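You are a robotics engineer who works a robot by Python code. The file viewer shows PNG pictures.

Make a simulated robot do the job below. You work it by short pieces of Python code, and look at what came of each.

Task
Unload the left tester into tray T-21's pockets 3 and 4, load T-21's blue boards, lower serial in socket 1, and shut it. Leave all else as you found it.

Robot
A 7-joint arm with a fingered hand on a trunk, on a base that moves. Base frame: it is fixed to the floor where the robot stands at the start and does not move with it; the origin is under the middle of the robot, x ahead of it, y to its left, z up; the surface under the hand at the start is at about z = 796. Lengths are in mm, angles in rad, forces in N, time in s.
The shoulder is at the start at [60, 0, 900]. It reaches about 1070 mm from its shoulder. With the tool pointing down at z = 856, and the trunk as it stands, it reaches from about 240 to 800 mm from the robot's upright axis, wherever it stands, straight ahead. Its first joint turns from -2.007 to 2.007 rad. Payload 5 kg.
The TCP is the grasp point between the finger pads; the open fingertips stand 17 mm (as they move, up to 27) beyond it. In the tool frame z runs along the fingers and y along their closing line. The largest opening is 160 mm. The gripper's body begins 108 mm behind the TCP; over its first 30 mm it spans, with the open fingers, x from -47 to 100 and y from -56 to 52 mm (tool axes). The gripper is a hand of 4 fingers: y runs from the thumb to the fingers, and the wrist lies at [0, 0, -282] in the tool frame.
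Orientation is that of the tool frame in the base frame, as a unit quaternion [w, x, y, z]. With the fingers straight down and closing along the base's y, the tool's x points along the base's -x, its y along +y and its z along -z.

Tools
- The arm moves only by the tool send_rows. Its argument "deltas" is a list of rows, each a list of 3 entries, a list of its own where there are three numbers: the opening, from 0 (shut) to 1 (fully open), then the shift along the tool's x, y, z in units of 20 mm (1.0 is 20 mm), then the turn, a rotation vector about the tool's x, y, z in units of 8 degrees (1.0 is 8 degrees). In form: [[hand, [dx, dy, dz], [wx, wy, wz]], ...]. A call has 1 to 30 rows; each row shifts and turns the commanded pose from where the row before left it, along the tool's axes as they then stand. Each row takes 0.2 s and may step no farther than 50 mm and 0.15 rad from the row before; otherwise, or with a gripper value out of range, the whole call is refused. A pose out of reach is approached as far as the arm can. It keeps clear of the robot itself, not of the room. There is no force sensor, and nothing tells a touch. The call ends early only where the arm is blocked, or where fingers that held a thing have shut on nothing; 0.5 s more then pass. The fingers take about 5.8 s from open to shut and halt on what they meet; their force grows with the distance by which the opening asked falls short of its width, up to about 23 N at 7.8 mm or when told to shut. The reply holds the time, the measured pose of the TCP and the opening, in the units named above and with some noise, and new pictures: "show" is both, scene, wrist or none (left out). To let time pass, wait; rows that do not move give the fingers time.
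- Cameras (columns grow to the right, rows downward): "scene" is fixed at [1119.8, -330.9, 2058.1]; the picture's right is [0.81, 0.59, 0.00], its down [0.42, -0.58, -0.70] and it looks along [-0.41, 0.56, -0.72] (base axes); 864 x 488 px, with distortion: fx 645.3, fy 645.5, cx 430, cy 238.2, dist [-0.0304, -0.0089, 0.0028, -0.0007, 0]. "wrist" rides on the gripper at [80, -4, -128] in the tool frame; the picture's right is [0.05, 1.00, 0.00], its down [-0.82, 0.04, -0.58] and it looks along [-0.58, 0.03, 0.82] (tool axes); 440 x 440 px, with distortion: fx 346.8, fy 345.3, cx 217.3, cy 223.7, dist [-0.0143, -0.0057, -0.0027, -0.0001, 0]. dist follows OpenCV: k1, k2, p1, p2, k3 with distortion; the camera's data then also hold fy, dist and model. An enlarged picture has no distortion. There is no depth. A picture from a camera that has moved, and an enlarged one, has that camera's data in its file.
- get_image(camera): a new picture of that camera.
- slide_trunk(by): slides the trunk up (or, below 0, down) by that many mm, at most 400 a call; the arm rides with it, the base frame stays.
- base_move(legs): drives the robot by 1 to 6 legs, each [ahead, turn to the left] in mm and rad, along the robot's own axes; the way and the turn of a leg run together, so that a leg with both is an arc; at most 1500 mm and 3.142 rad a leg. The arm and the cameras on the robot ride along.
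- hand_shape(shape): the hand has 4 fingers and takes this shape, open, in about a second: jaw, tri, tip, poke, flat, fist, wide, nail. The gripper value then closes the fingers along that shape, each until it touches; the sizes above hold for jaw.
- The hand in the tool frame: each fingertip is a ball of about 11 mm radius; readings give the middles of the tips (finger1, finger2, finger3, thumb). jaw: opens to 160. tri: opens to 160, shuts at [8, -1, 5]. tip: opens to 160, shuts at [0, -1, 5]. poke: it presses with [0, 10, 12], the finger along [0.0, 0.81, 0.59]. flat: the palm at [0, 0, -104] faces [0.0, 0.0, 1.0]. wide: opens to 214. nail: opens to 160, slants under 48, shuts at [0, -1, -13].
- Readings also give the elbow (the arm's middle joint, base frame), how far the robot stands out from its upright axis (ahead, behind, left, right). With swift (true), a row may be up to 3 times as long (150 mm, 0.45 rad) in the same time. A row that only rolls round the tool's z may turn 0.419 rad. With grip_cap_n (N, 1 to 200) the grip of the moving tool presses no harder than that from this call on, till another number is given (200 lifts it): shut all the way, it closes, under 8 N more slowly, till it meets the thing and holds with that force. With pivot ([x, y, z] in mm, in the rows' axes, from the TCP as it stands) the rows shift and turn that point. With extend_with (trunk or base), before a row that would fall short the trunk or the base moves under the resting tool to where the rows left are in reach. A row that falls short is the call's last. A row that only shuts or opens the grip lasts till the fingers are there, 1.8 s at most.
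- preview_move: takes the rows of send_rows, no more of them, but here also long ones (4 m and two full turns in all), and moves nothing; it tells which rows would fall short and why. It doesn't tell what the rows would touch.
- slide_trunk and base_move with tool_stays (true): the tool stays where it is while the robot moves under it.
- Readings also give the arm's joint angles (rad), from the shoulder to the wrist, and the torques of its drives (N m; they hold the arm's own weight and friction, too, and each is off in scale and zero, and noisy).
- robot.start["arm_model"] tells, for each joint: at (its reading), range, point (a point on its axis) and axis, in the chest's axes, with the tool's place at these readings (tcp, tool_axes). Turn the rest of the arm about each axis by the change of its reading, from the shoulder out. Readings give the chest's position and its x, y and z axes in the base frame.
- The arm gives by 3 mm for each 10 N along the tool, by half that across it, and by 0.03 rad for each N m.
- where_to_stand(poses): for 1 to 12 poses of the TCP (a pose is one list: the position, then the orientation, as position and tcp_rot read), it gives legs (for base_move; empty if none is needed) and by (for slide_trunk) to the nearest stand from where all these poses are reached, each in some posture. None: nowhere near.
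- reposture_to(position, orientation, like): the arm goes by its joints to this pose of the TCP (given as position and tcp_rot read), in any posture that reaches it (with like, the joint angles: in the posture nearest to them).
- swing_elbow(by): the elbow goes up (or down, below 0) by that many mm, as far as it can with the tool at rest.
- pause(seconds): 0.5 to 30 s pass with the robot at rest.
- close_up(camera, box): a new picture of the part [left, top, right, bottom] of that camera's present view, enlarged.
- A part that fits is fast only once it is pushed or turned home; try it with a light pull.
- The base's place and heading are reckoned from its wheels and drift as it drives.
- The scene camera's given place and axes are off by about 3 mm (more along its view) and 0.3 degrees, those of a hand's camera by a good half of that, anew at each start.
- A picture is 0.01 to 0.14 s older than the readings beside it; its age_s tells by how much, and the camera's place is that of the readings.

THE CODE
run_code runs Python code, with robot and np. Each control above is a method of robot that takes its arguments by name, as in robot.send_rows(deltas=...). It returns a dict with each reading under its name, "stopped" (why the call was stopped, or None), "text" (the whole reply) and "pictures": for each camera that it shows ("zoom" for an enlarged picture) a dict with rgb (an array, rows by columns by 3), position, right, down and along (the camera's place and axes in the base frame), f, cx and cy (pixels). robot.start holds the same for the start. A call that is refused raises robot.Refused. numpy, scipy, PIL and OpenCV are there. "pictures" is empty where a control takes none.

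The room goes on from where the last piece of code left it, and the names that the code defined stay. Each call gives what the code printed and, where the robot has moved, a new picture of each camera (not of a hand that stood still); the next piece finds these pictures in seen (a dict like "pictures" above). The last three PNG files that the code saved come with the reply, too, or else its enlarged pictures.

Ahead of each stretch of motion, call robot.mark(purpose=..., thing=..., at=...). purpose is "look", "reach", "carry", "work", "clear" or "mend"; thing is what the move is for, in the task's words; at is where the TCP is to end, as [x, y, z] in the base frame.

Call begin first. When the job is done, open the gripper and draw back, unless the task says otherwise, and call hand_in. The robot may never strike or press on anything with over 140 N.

Request:
begin()

```text
The code runs in /workdir/runs/start0.
time_s: 0.0
position: [507.9, -8.2, 1204.9]
tcp_rot: [0.0, 0.0, 1.0, 0.0]
width: 159.8
shape: jaw
fingertips: [[30.3, 90.6, 7.8], [0.3, 90.2, 6.6], [-30.7, 89.2, 6.5], [0.3, -91.8, 4.2]]
joint angles: [0.133, 0.206, 0.159, 0.888, -1.292, 2.817, -2.819]
joint torques: [-2.12, -16.99, 1.48, -8.01, 0.08, -0.04, -0.27]
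elbow: [176.6, -11.2, 1271.0]
trunk travel left (down, up): [-509.0, 481.0]
robot x, y, heading: [0.2, 3.8, -0.005]
stands out: [570.0, 302.0, 345.0, 345.0]
chest position: [-0.4, -0.1, 899.8]
chest axes: [[1.0, 0.0, 0.0], [0.0, 1.0, 0.0], [0.0, 0.0, 1.0]]
at 0 s; pictures: scene, wrist
```

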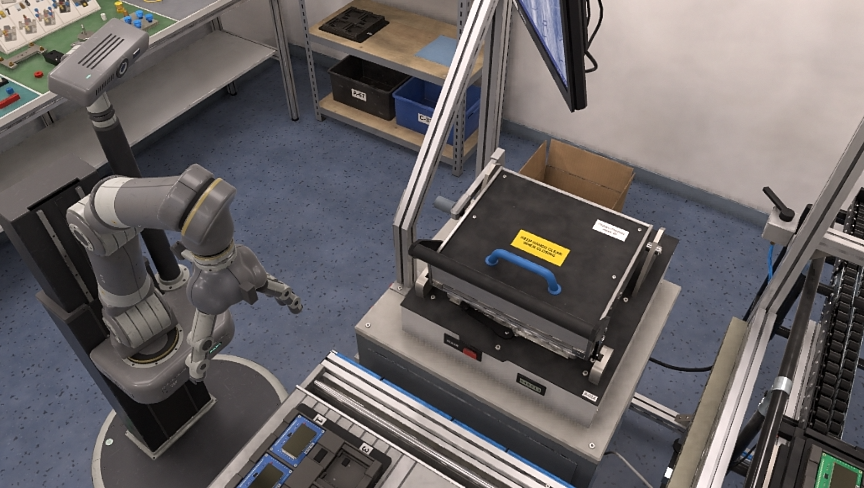

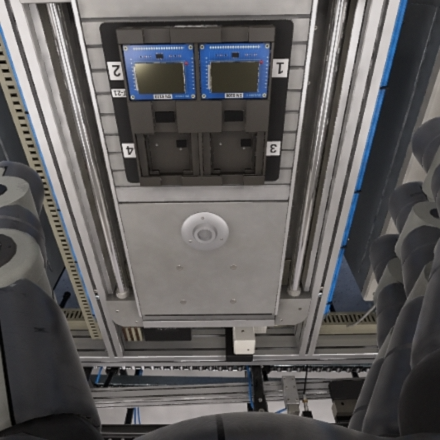

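```python
import json
print({k:v for k,v in robot.start.items() if k not in('pictures',)})
for k,p in robot.start['pictures'].items(): print(k,{a:b for a,b in p.items() if a!='rgb'})
r=robot.close_up(camera='scene',box=[380,130,700,430])
r=robot.close_up(camera='wrist',box=[95,10,305,200])
```

```text
{'stopped': None, 'text': 'time_s: 0.0\nposition: [507.9, -8.2, 1204.9]\ntcp_rot: [0.0, 0.0, 1.0, 0.0]\nwidth: 159.8\nshape: jaw\nfingertips: [[30.3, 90.6, 7.8], [0.3, 90.2, 6.6], [-30.7, 89.2, 6.5], [0.3, -91.8, 4.2]]\njoint angles: [0.133, 0.206, 0.159, 0.888, -1.292, 2.817, -2.819]\njoint torques: [-2.12, -16.99, 1.48, -8.01, 0.08, -0.04, -0.27]\nelbow: [176.6, -11.2, 1271.0]\ntrunk travel left (down, up): [-509.0, 481.0]\nrobot x, y, heading: [0.2, 3.8, -0.005]\nstands out: [570.0, 302.0, 345.0, 345.0]\nchest position: [-0.4, -0.1, 899.8]\nchest axes: [[1.0, 0.0, 0.0], [0.0, 1.0, 0.0], [0.0, 0.0, 1.0]]', 'time_s': 0.0, 'position': [507.9, -8.2, 1204.9], 'tcp_rot': [0.0, 0.0, 1.0, 0.0], 'width': 159.8, 'shape': 'jaw', 'fingertips': [[30.3, 90.6, 7.8], [0.3, 90.2, 6.6], [-30.7, 89.2, 6.5], [0.3, -91.8, 4.2]], 'joint angles': [0.133, 0.206, 0.159, 0.888, -1.292, 2.817, -2.819], 'joint torques': [-2.12, -16.99, 1.48, -8.01, 0.08, -0.04, -0.27], 'elbow': [176.6, -11.2, 1271.0], 'trunk travel left (down, up)': [-509.0, 481.0], 'robot x, y, heading': [0.2, 3.8, -0.005], 'stands out': [570.0, 302.0, 345.0, 345.0], 'chest position': [-0.4, -0.1, 899.8], 'chest axes': [[1.0, 0.0, 0.0], [0.0, 1.0, 0.0], [0.0, 0.0, 1.0]], 'arm_model': {'at': [0.13247, 0.20647, 0.1597, 0.88767, -1.29102, 2.81696, -2.81818], 'range': [[-1.95477, 1.95477], [-0.31416, 2.70526], [-2.56563, 2.56563], [0.03491, 2.56563], [-2.86234, 2.86234], [-2.86234, 2.86234], [-3.00197, 3.00197]], 'point': [[60.0, 0.0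, -99.9], [60.0, 0.0, 0.1], [83.5, -3.2, 113.7], [177.2, -9.4, 370.7], [270.7, -10.2, 463.8], [507.9, -8.6, 587.0], [507.9, -8.6, 517.0]], 'axis': [[0.0, 0.0, -1.0], [0.1321, 0.9912, 0.0], [0.2031, -0.0271, 0.9788], [-0.0237, 0.9992, 0.0326], [0.8874, 0.006, 0.461], [0.8214, 0.2751, -0.4997], [0.0005, 0.0001, -1.0]], 'slides': [False, False, False, False, False, False, False], 'tcp': [508.0, -8.5, 305.3], 'tool_axes': [[-1.0, 0.0002, -0.0005], [0.0003, 1.0, 0.0001], [0.0005, 0.0001, -1.0]]}}
scene {'position': array([1119.8, -330.9, 2058.1]), 'right': array([0.8053, 0.5929, 0.    ]), 'down': array([ 0.4248, -0.577 , -0.6976]), 'along': array([-0.4136,  0.5618, -0.7165]), 'f': 645.3, 'cx': 430.0, 'cy': 238.2, 'fy': 645.5, 'dist': array([-0.0304, -0.0089,  0.0028, -0.0007,  0.    ]), 'model': 'radial', 'age_s': 0.034}
wrist {'position': array([ 427.3,  -11.8, 1332.2]), 'right': array([-5.240e-02,  9.986e-01, -7.000e-04]), 'down': array([0.815 , 0.0433, 0.5779]), 'along': array([ 0.5772,  0.0297, -0.8161]), 'f': 346.8, 'cx': 217.3, 'cy': 223.7, 'fy': 345.3, 'dist': array([-0.0143, -0.0057, -0.0027, -0.0001,  0.    ]), 'model': 'radial', 'age_s': 0.038}
at 0 s; pictures: 002_zoom.png, 003_zoom.png
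```

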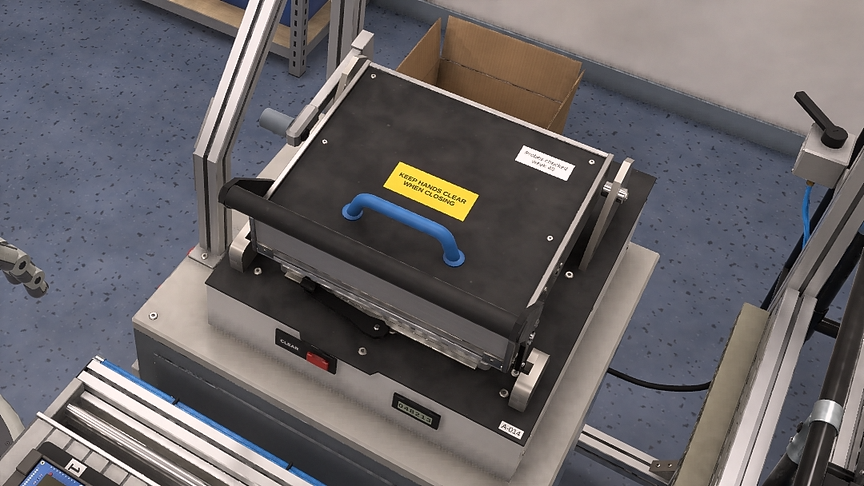

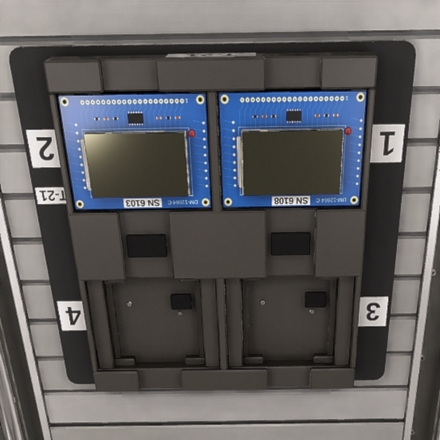

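```python
from PIL import Image
def save(r,name,key='zoom',scale=1):
    im=Image.fromarray(r['pictures'][key]['rgb'].astype('uint8'))
    if scale!=1: im=im.resize((int(im.width*scale),int(im.height*scale)),Image.LANCZOS)
    im.save(name)
z1=robot.close_up(camera='scene',box=[390,210,550,370]);save(z1,'a.png',scale=1.6)
z2=robot.close_up(camera='scene',box=[520,280,680,420]);save(z2,'b.png',scale=1.6)
z3=robot.close_up(camera='scene',box=[410,135,550,250]);save(z3,'c.png',scale=1.6)
print(z1['text'],{a:b for a,b in z1['pictures']['zoom'].items() if a!='rgb'})
```

```text
3.04 times; it has an f, cx and cy of its own {'position': array([1119.8, -330.9, 2058.1]), 'right': array([0.8053, 0.5929, 0.    ]), 'down': array([ 0.4248, -0.577 , -0.6976]), 'along': array([-0.4136,  0.5618, -0.7165]), 'f': 1960.6, 'cx': 310.0, 'cy': 85.9, 'age_s': 0.034}
at 0 s; pictures: a.png, b.png, c.png
```

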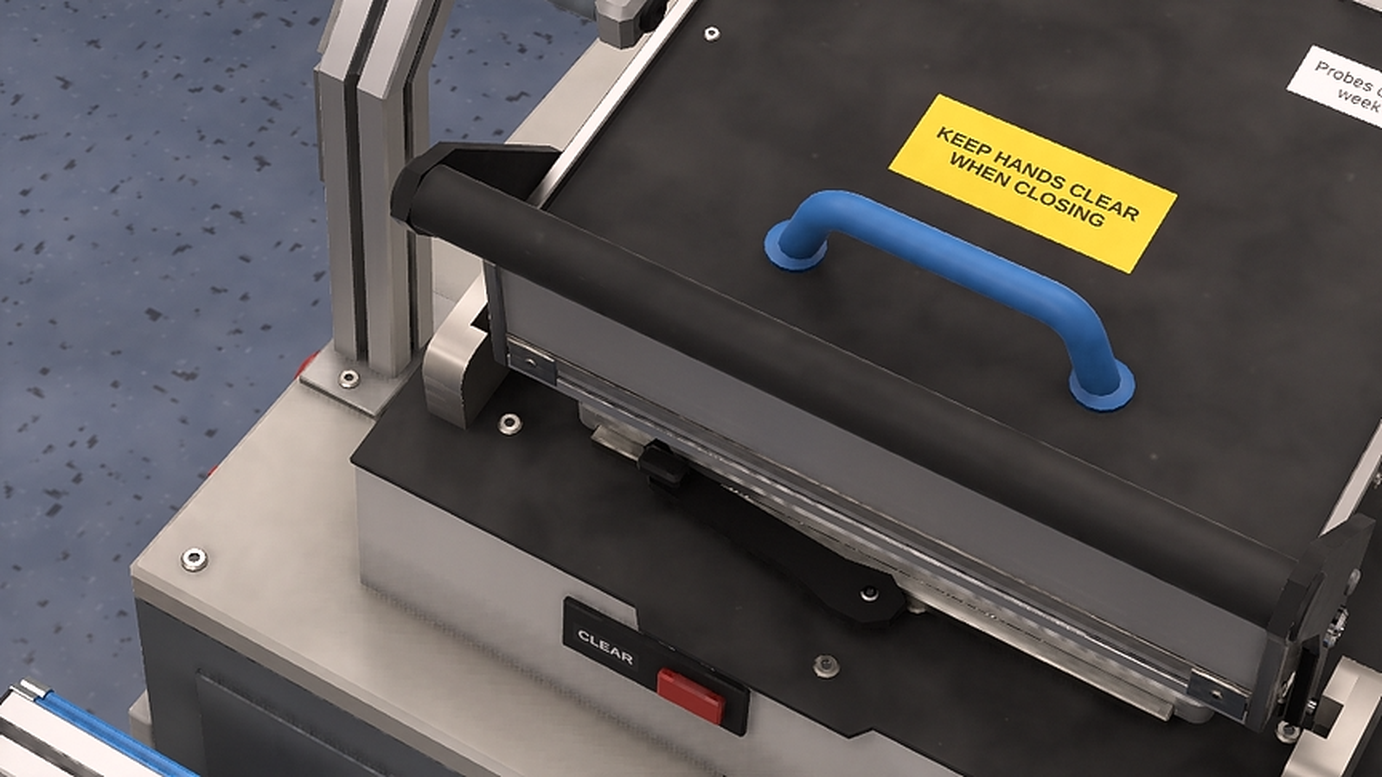

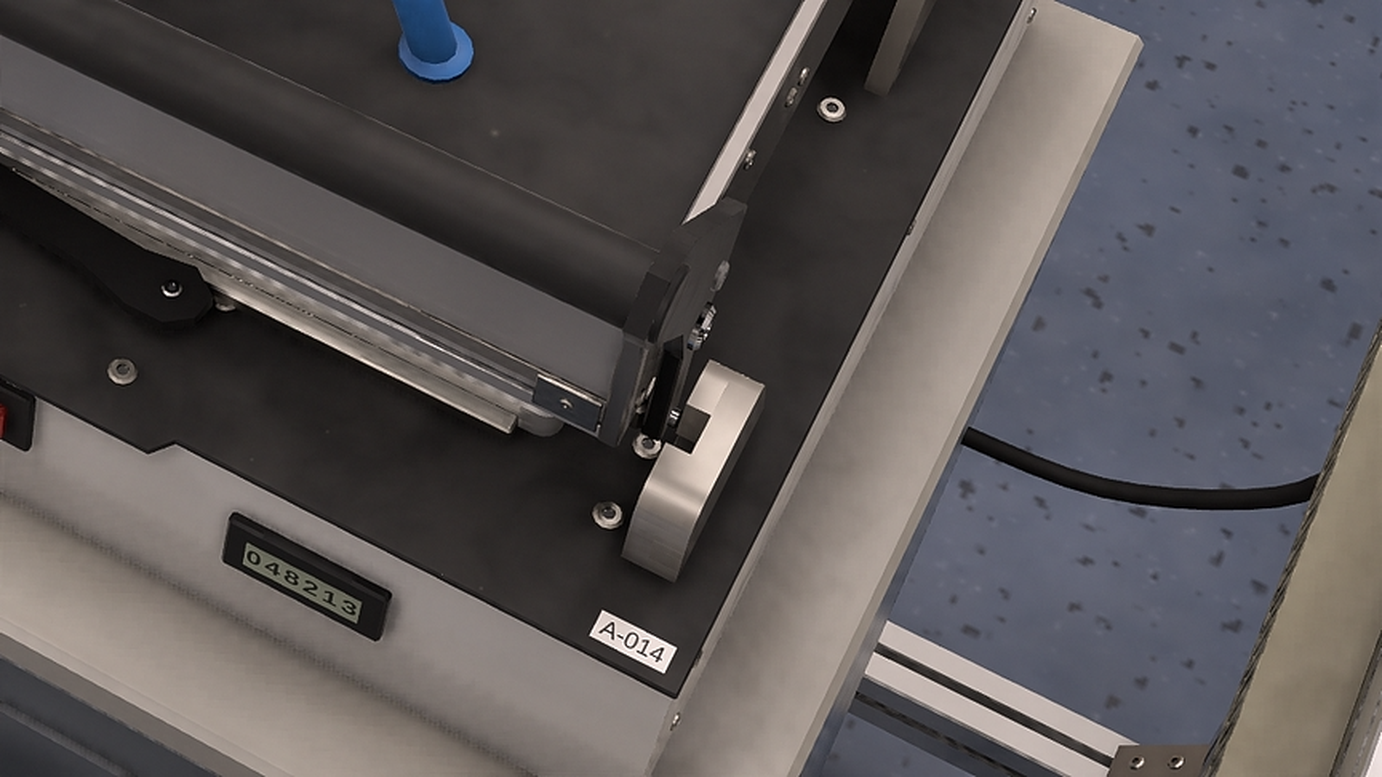

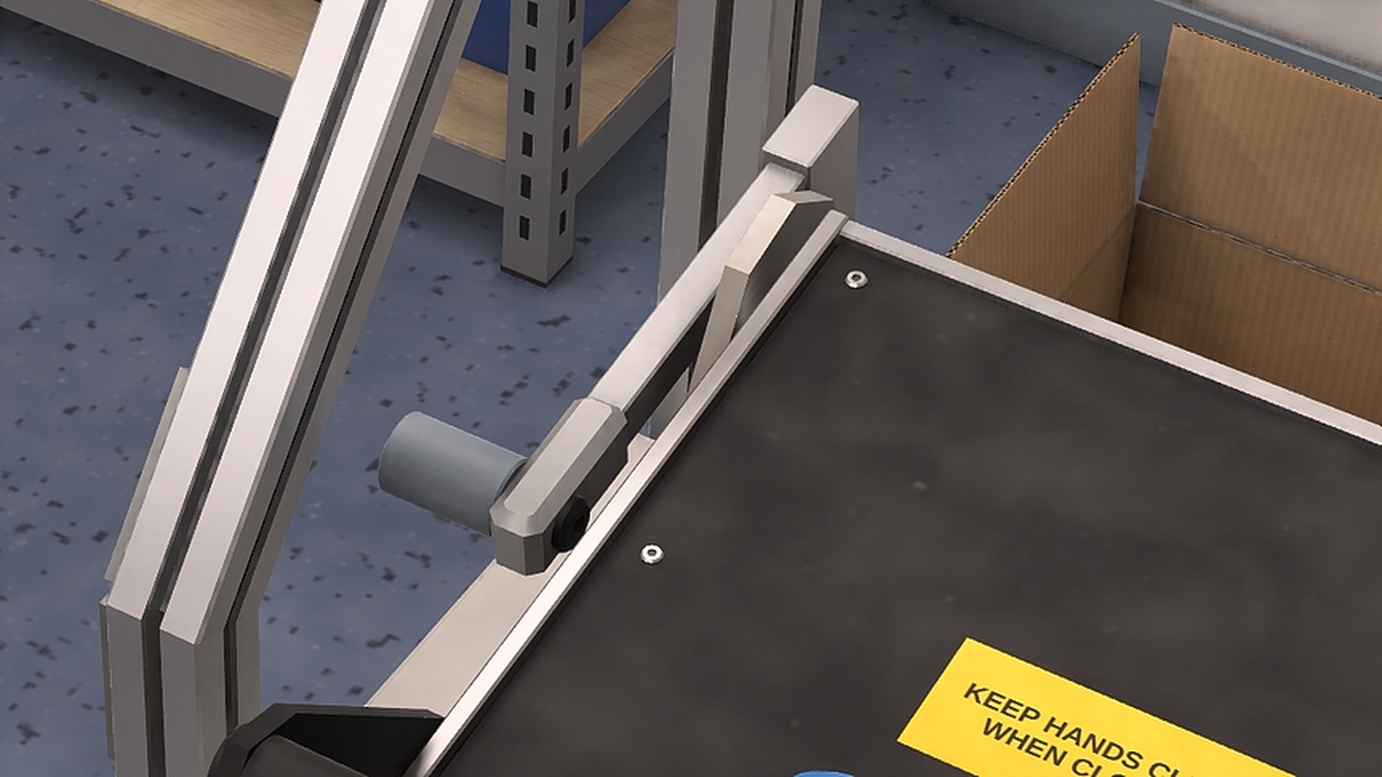

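```python
z4=robot.close_up(camera='scene',box=[590,205,710,320]);save(z4,'a.png',scale=1.6)
z5=robot.close_up(camera='scene',box=[220,380,420,488]);save(z5,'b.png',scale=1.6)
z6=robot.close_up(camera='scene',box=[400,0,680,160]);save(z6,'c.png',scale=1.6)
```

```text
at 0 s; pictures: a.png, b.png, c.png
```

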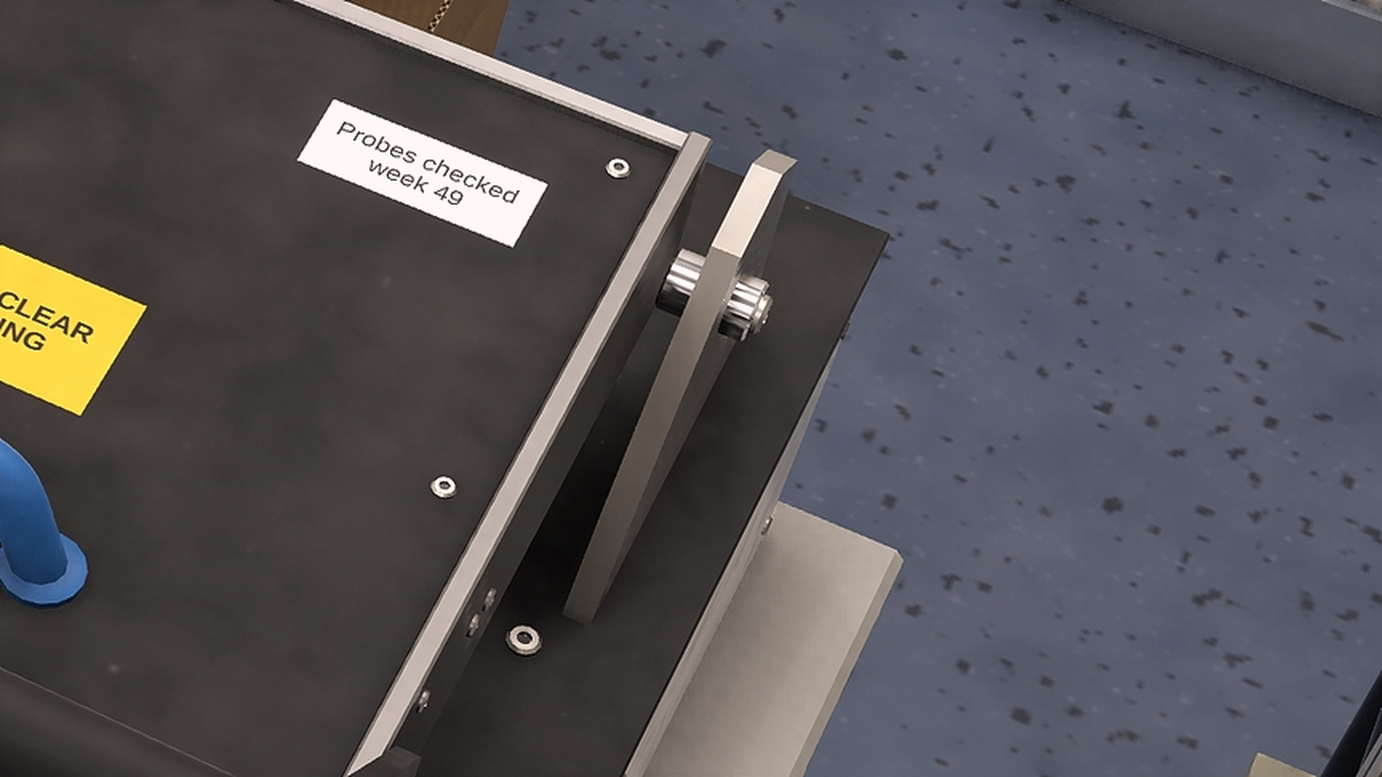

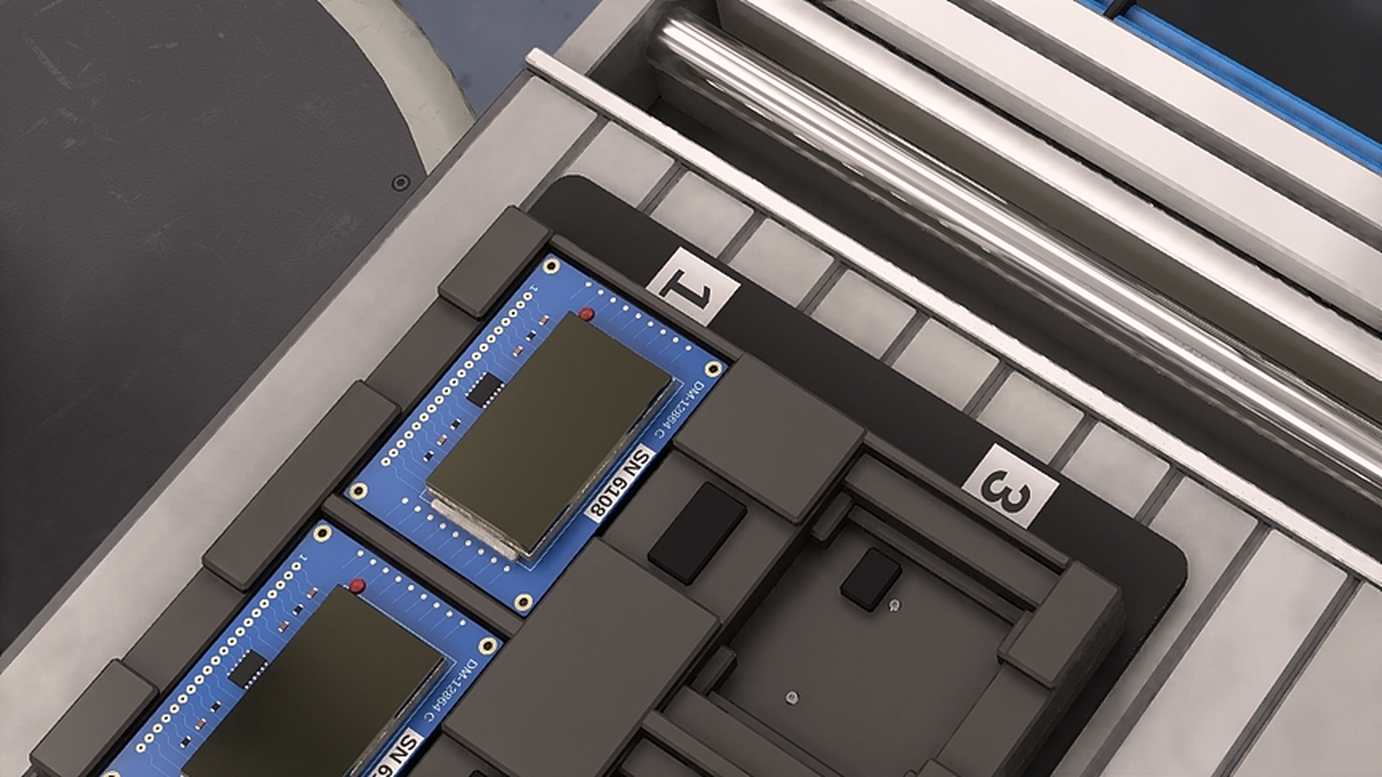

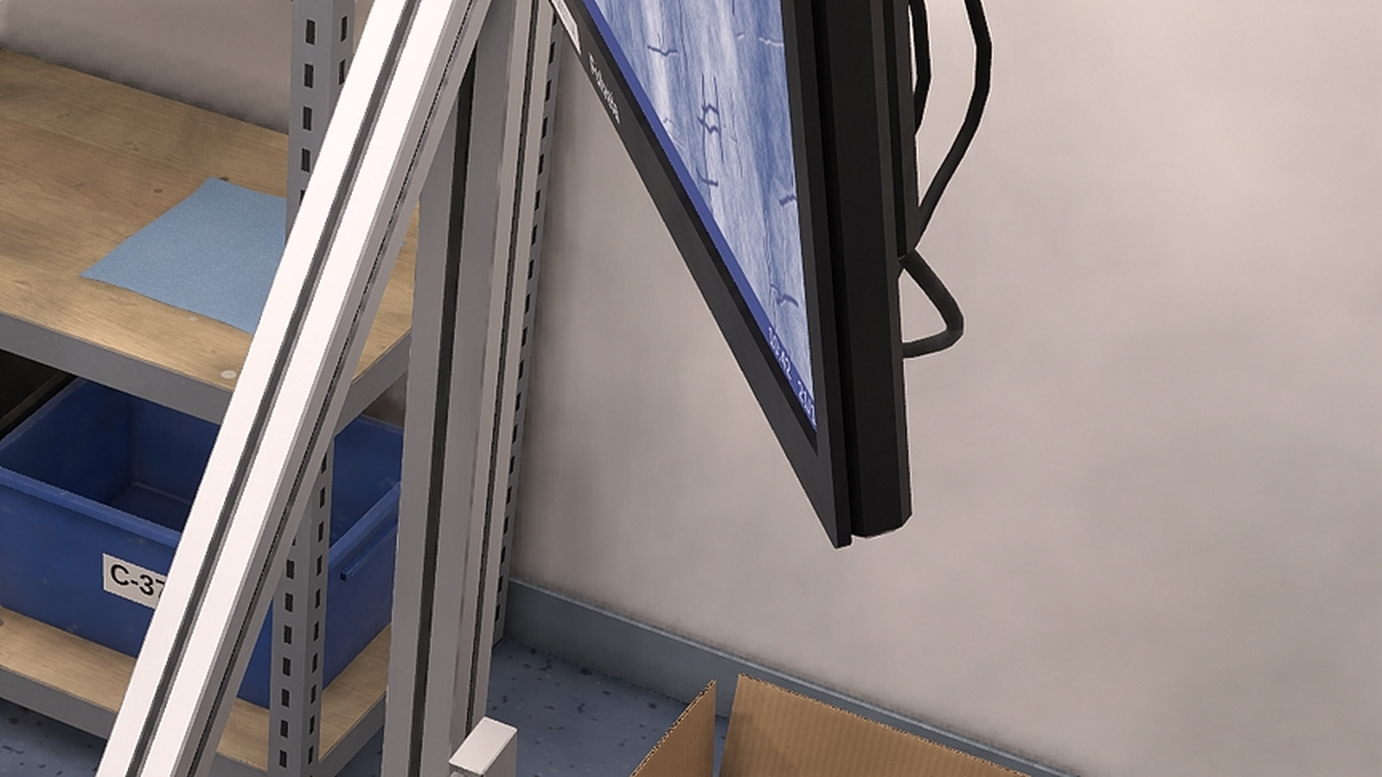

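```python
import cv2
from scipy.spatial.transform import Rotation as Rot
np.set_printoptions(precision=3,suppress=True,linewidth=160)
def P(r,key='zoom'): return r['pictures'][key]
def ray(p,u,v,s=1):
    if s!=1: u=(u+.5)/s-.5; v=(v+.5)/s-.5
    fy=p.get('fy',p['f'])
    if p.get('dist') is not None:
        K=np.array([[p['f'],0,p['cx']],[0,fy,p['cy']],[0,0,1]])
        x,y=cv2.undistortPoints(np.array([[[u,v]]],float),K,np.array(p['dist'],float))[0,0]
    else: x,y=(u-p['cx'])/p['f'],(v-p['cy'])/fy
    d=np.array(p['along'])+x*np.array(p['right'])+y*np.array(p['down'])
    return np.array(p['position'],float),d/np.linalg.norm(d)
def onz(rr,z):
    o,d=rr; return o+d*(z-o[2])/d[2]
def onplane(rr,p0,n):
    o,d=rr; return o+d*np.dot(np.array(p0)-o,n)/np.dot(d,n)
def tri(*rays):
    A=np.zeros((3,3));b=np.zeros(3)
    for o,d in rays:
        M=np.eye(3)-np.outer(d,d);A+=M;b+=M@o
    x=np.linalg.solve(A,b)
    return x,np.array([np.linalg.norm(np.cross(x-o,d)) for o,d in rays])
def proj(p,X,s=1):
    X=np.atleast_2d(X)-np.array(p['position'])
    c=np.stack([X@p['right'],X@p['down'],X@p['along']],1)
    fy=p.get('fy',p['f'])
    K=np.array([[p['f'],0,p['cx']],[0,fy,p['cy']],[0,0,1]])
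    d=np.array(p['dist'],float) if p.get('dist') is not None else np.zeros(5)
    uv=cv2.projectPoints(c.astype(float),np.zeros(3),np.zeros(3),K,d)[0][:,0]
    return (uv+.5)*s-.5
w1=robot.close_up(camera='wrist',box=[190,25,290,125]);save(w1,'a.png',scale=2)
w2=robot.close_up(camera='wrist',box=[105,25,205,125]);save(w2,'b.png',scale=2)
w3=robot.close_up(camera='wrist',box=[120,70,285,200]);save(w3,'c.png',scale=2.5)
```

```text
at 0 s; pictures: a.png, b.png, c.png
```

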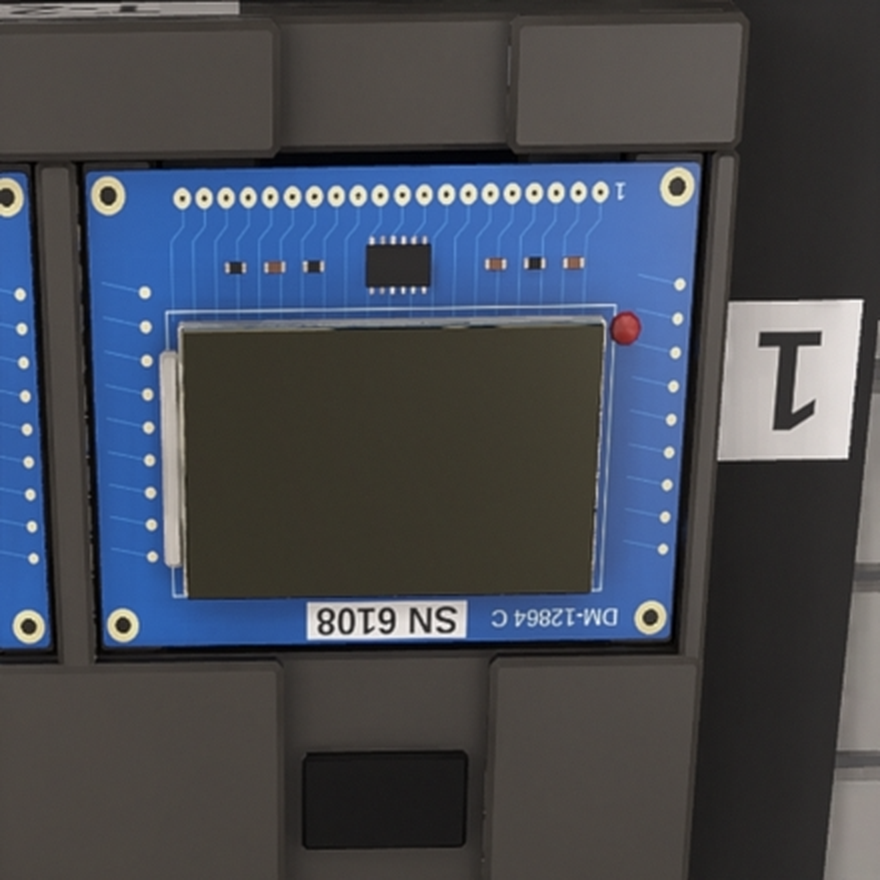

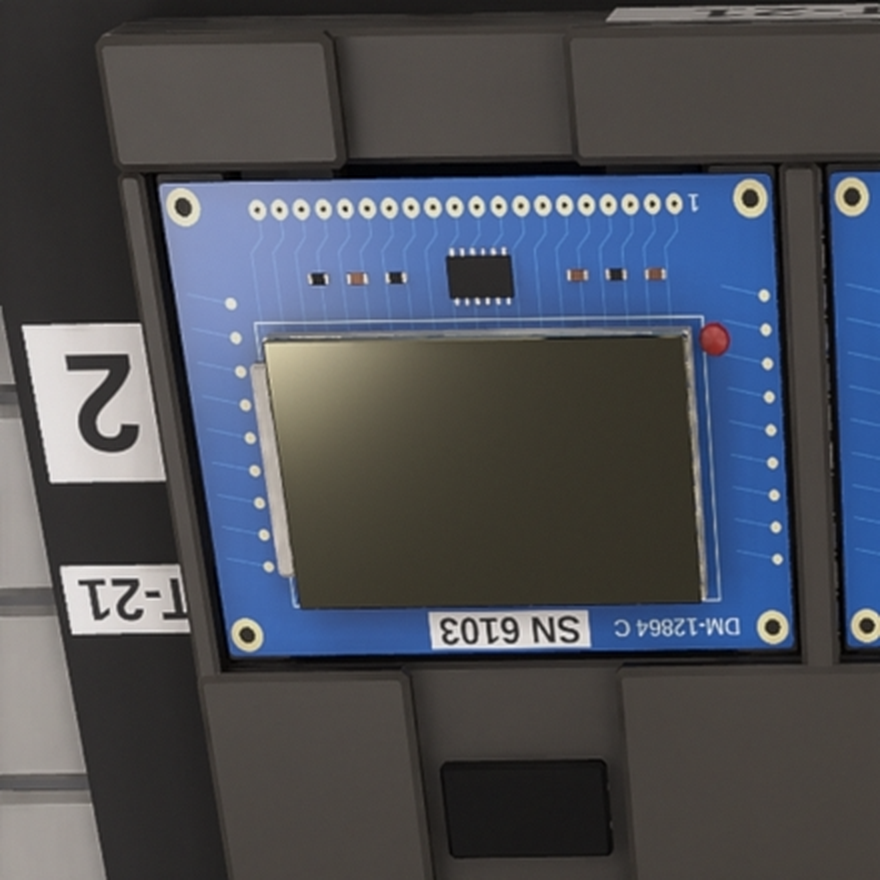

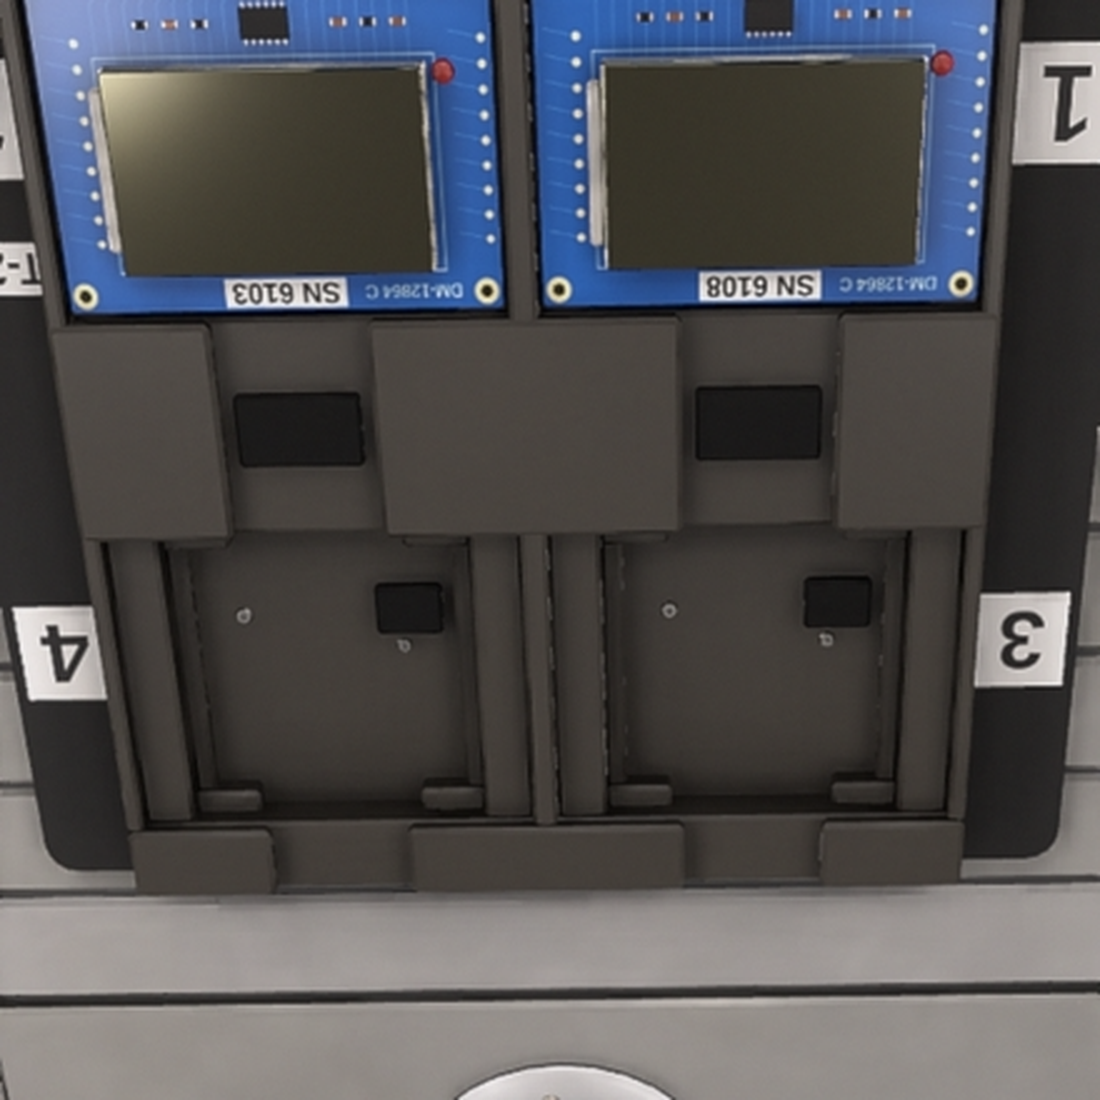

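```python
def T2(a,b): return tri(ray(P(a[0]),a[1],a[2],a[3]),ray(P(b[0]),b[1],b[2],b[3]))
for n,w,s in [('1 near L',(w1,677,187,2),(551,265)),('1 near R',(w1,107,195,2),(358,491)),('1 far L',(w1,650,618,2),(713,369)),('1 far R',(w1,123,625,2),(523,602)),
 ('2 nearL',(w2,749,198,2),(321,533)),('2 farL',(w2,772,627,2),(487,645)),
 ('label1 a',(w1,863,299,2),(681,247)),('label1 b',(w1,848,458,2),(740,284)),('lab3',(w3,1068,591,2.5),(997,444)),('lab3b',(w3,1061,686,2.5),(1059,484)),
 ('screw3a',(w3,669,610,2.5),(792,697)),('screw3b',(w3,826,640,2.5),(894,605)),
 ('blk top corner',(w3,840,317,2.5),(675,440)),('blk top corner2',(w3,838,527,2.5),(799,524)),('mid blk',(w3,678,319,2.5),(600,537)),('mid blk2',(w3,678,529,2.5),(720,622)),
 ('pad',(w3,820,387,2.5),(707,481)),('pad',(w3,697,459,2.5),(690,585))]:
    print(n,*T2(w,(z5,*s,1.6)))
S=robot.start['pictures']['scene']
for z in (900,950,1000,1050):
    print(z,[onz(ray(P(a),u,v,1.6),z) for a,u,v in [(z3,855,279),(z3,651,553),(z4,618,168),(z4,443,487),(z1,795,246),(z1,1102,386)]])
```

```text
1 near L [495.418  55.049 822.683] [2.383 2.383]
1 near R [500.97  -31.106 820.694] [2.598 2.598]
1 far L [558.66   59.316 822.048] [2.352 2.352]
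1 far R [564.342 -26.745 820.862] [2.532 2.532]
2 nearL [501.925 -46.665 820.748] [2.709 2.709]
2 farL [565.308 -42.249 821.089] [2.51 2.51]
label1 a [512.9    90.038 801.586] [2.2 2.2]
label1 b [536.722  91.458 802.274] [2.276 2.276]
lab3 [634.588  98.305 800.253] [1.574 1.574]
lab3b [658.443  99.651 801.565] [2.082 2.082]
screw3a [640.998   1.664 807.992] [2.167 2.167]
screw3b [646.449  39.795 808.515] [2.169 2.169]
blk top corner [566.291  34.463 824.403] [1.755 1.755]
blk top corner2 [613.072  38.068 822.676] [2.546 2.546]
mid blk [568.94   -0.269 822.698] [1.804 1.804]
mid blk2 [615.21    1.962 823.291] [2.358 2.358]
pad [581.972  31.493 822.329] [2.05 2.05]
pad [599.66    5.44  821.189] [2.228 2.228]
900 [array([474.648, 892.57 , 900.   ]), array([497.139, 707.951, 900.   ]), array([862.773, 918.823, 900.   ]), array([878.247, 733.033, 900.   ]), array([615.856, 604.779, 900.   ]), array([782.909, 615.464, 900.   ])]
950 [array([502.502, 839.748, 950.   ]), array([524.022, 663.099, 950.   ]), array([873.87 , 864.867, 950.   ]), array([888.676, 687.098, 950.   ]), array([637.613, 564.382, 950.   ]), array([797.454, 574.605, 950.   ])]
1000 [array([ 530.356,  786.926, 1000.   ]), array([ 550.905,  618.248, 1000.   ]), array([ 884.967,  810.912, 1000.   ]), array([ 899.105,  641.164, 1000.   ]), array([ 659.37 ,  523.985, 1000.   ]), array([ 811.999,  533.747, 1000.   ])]
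1050 [array([ 558.21 ,  734.103, 1050.   ]), array([ 577.788,  573.396, 1050.   ]), array([ 896.064,  756.956, 1050.   ]), array([ 909.534,  595.23 , 1050.   ]), array([ 681.128,  483.588, 1050.   ]), array([ 826.544,  492.888, 1050.   ])]
at 0 s; pictures: none, as the robot has not moved
```

```python
w4=robot.close_up(camera='wrist',box=[260,0,440,180]);save(w4,'a.png',scale=2)
w5=robot.close_up(camera='wrist',box=[240,170,440,370]);save(w5,'b.png',scale=2)
z7=robot.close_up(camera='scene',box=[60,230,500,488]);save(z7,'c.png',scale=1.6)
```

```text
at 0 s; pictures: a.png, b.png, c.png
```

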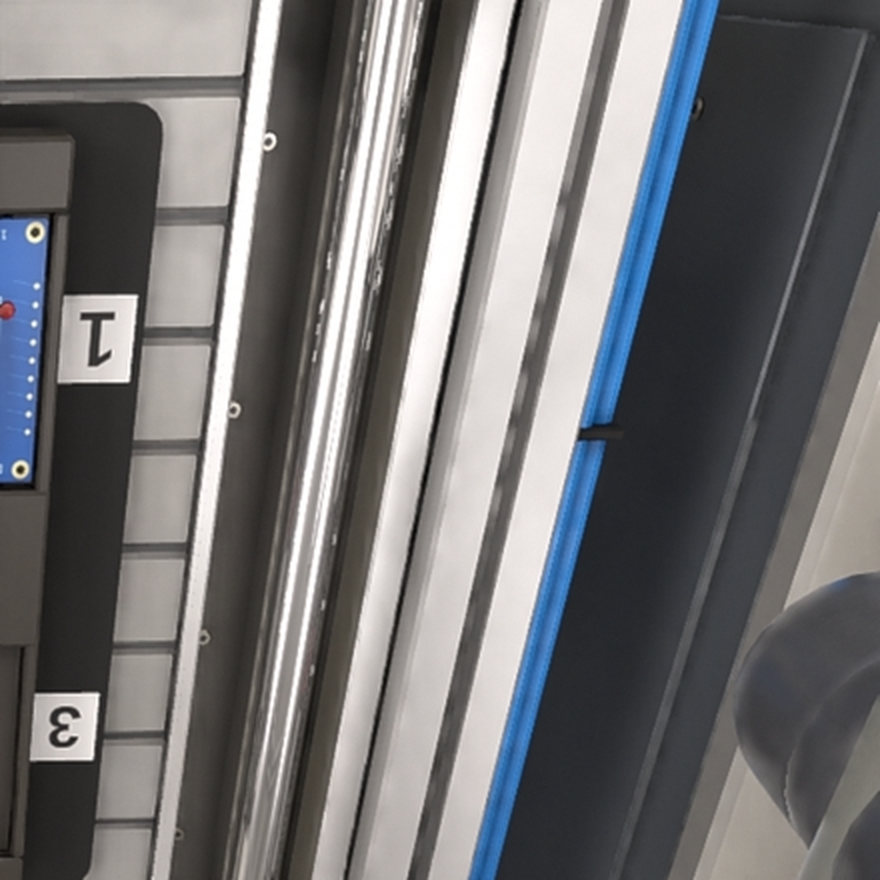

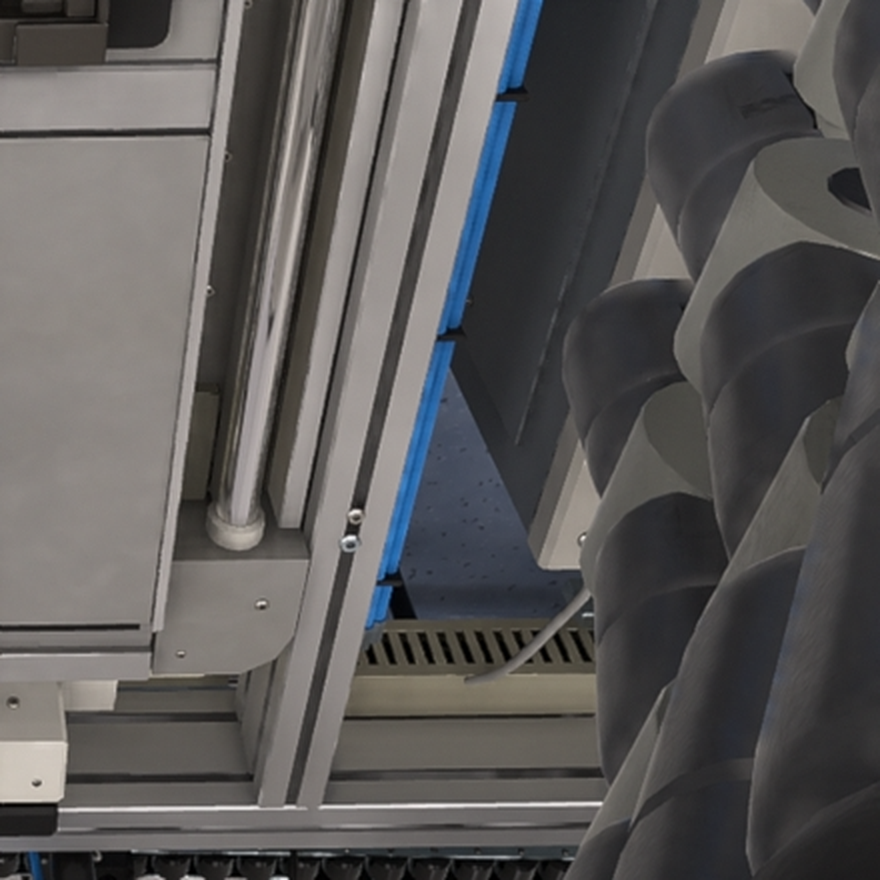

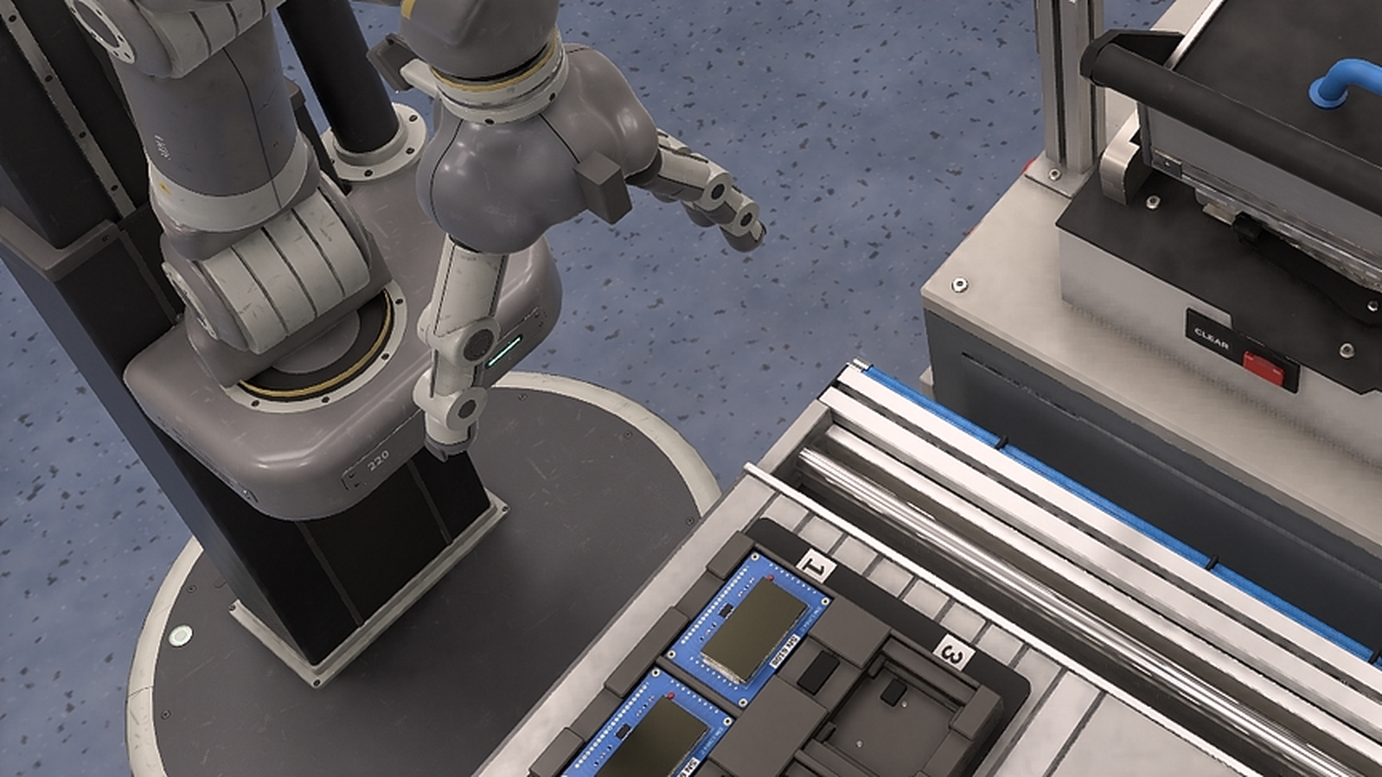

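```python
z8=robot.close_up(camera='scene',box=[540,290,864,488]);save(z8,'a.png',scale=1.6)
z9=robot.close_up(camera='scene',box=[300,0,864,320]);save(z9,'b.png',scale=1.6)
z10=robot.close_up(camera='scene',box=[60,140,360,400]);save(z10,'c.png',scale=1.6)
```

```text
at 0 s; pictures: a.png, b.png, c.png
```

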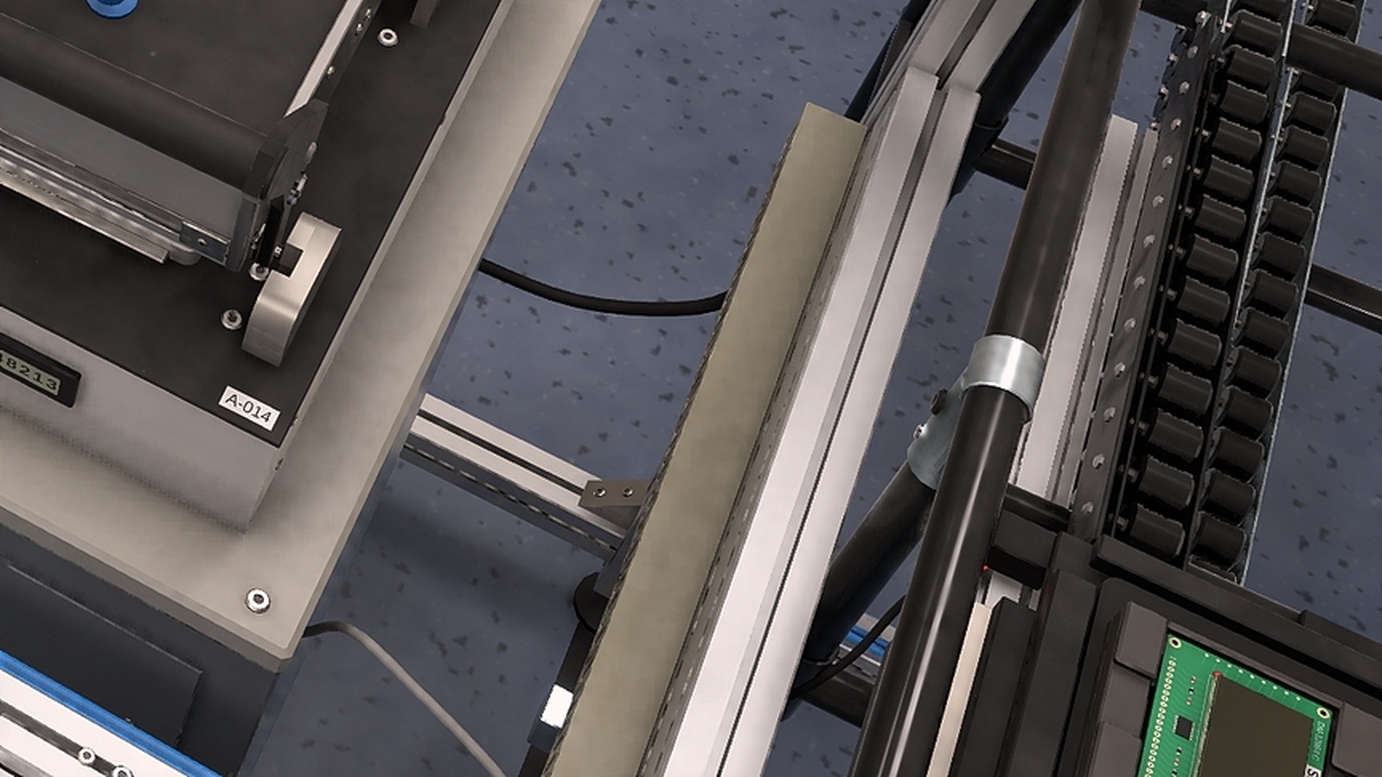

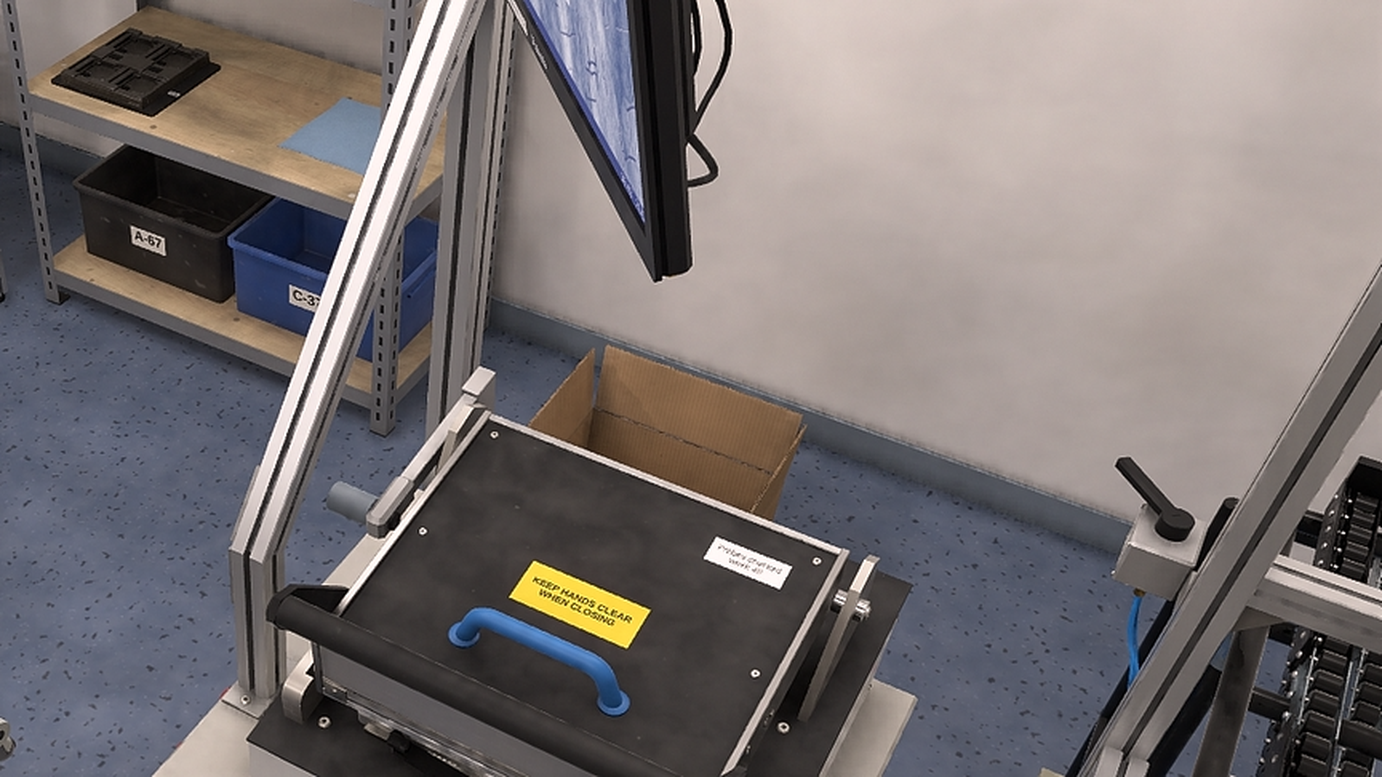

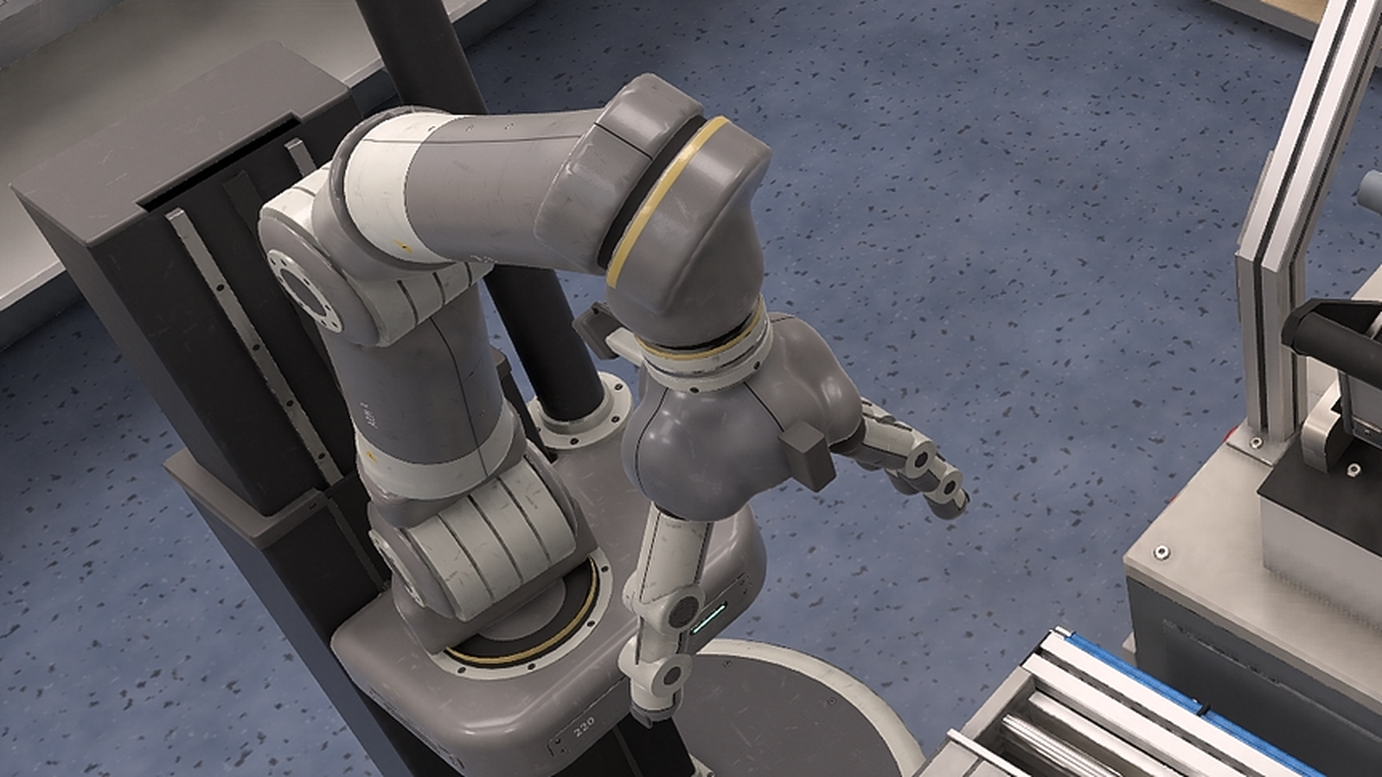

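```python
print('screw',*T2((w5,584,540,2),(z8,258,600,1.6)))
print('panel',*T2((w5,517,443,2),(z8,201,672,1.6)))
print('panel2',*T2((w4,865,32,2),(z7,962,352,1.6)))
print('tie',*T2((w4,580,435,2),(z7,997,447,1.6)))
R=lambda a,u,v,s=1.6: ray(P(a),u,v,s)
zt=T2((w5,584,540,2),(z8,258,600,1.6))[0][2]-2
for n,a in [('table FL',(z1,132,567)),('table FR',(z8,293,657)),('table BR',(z4,902,557)),('box FL',(z1,361,584)),('box FR',(z8,246,533)),('post foot',(z1,335,352)),('post foot2',(z1,393,378)),('foot',(z1,300,385))]:
    print(n,onz(R(*a),zt))
print('conv',onz(R(z7,858,360),796),onz(R(z7,480,770),796))
FL=onz(R(z1,361,584),zt);FR=onz(R(z8,246,533),zt)
ex=(FR-FL)/np.linalg.norm(FR-FL);ey=np.cross([0,0,1],ex);print(np.degrees(np.arctan2(ex[1],ex[0])),np.linalg.norm(FR-FL))
print('top FL',onplane(R(z1,352,460),FL,ey),'top FR',onplane(R(z2,677,695),FR,ey),'top BR',onplane(R(z4,888,235),FR,ex))
```

```text
screw [1017.848  392.732  759.797] [1.24 1.24]
panel [1006.069  371.602  695.989] [0.727 0.727]
panel2 [441.18  329.701 704.443] [0.445 0.445]
tie [552.294 247.555 770.027] [0.569 0.569]
table FL [400.768 332.079 757.797]
table FR [1047.879  376.472  757.797]
table BR [1008.041  936.436  757.797]
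box FL [501.478 393.014 757.797]
box FR [993.769 427.987 757.797]
post foot [394.913 506.142 757.797]
post foot2 [431.449 510.293 757.797]
foot [394.197 476.8   757.797]
conv [426.126 231.368 796.   ] [ 444.08  -160.224  796.   ]
4.063539881338857 493.5322526399369
top FL [499.936 392.904 857.731] top FR [994.698 428.053 856.176] top BR [955.727 963.484 883.419]
at 0 s; pictures: none, as the robot has not moved
```

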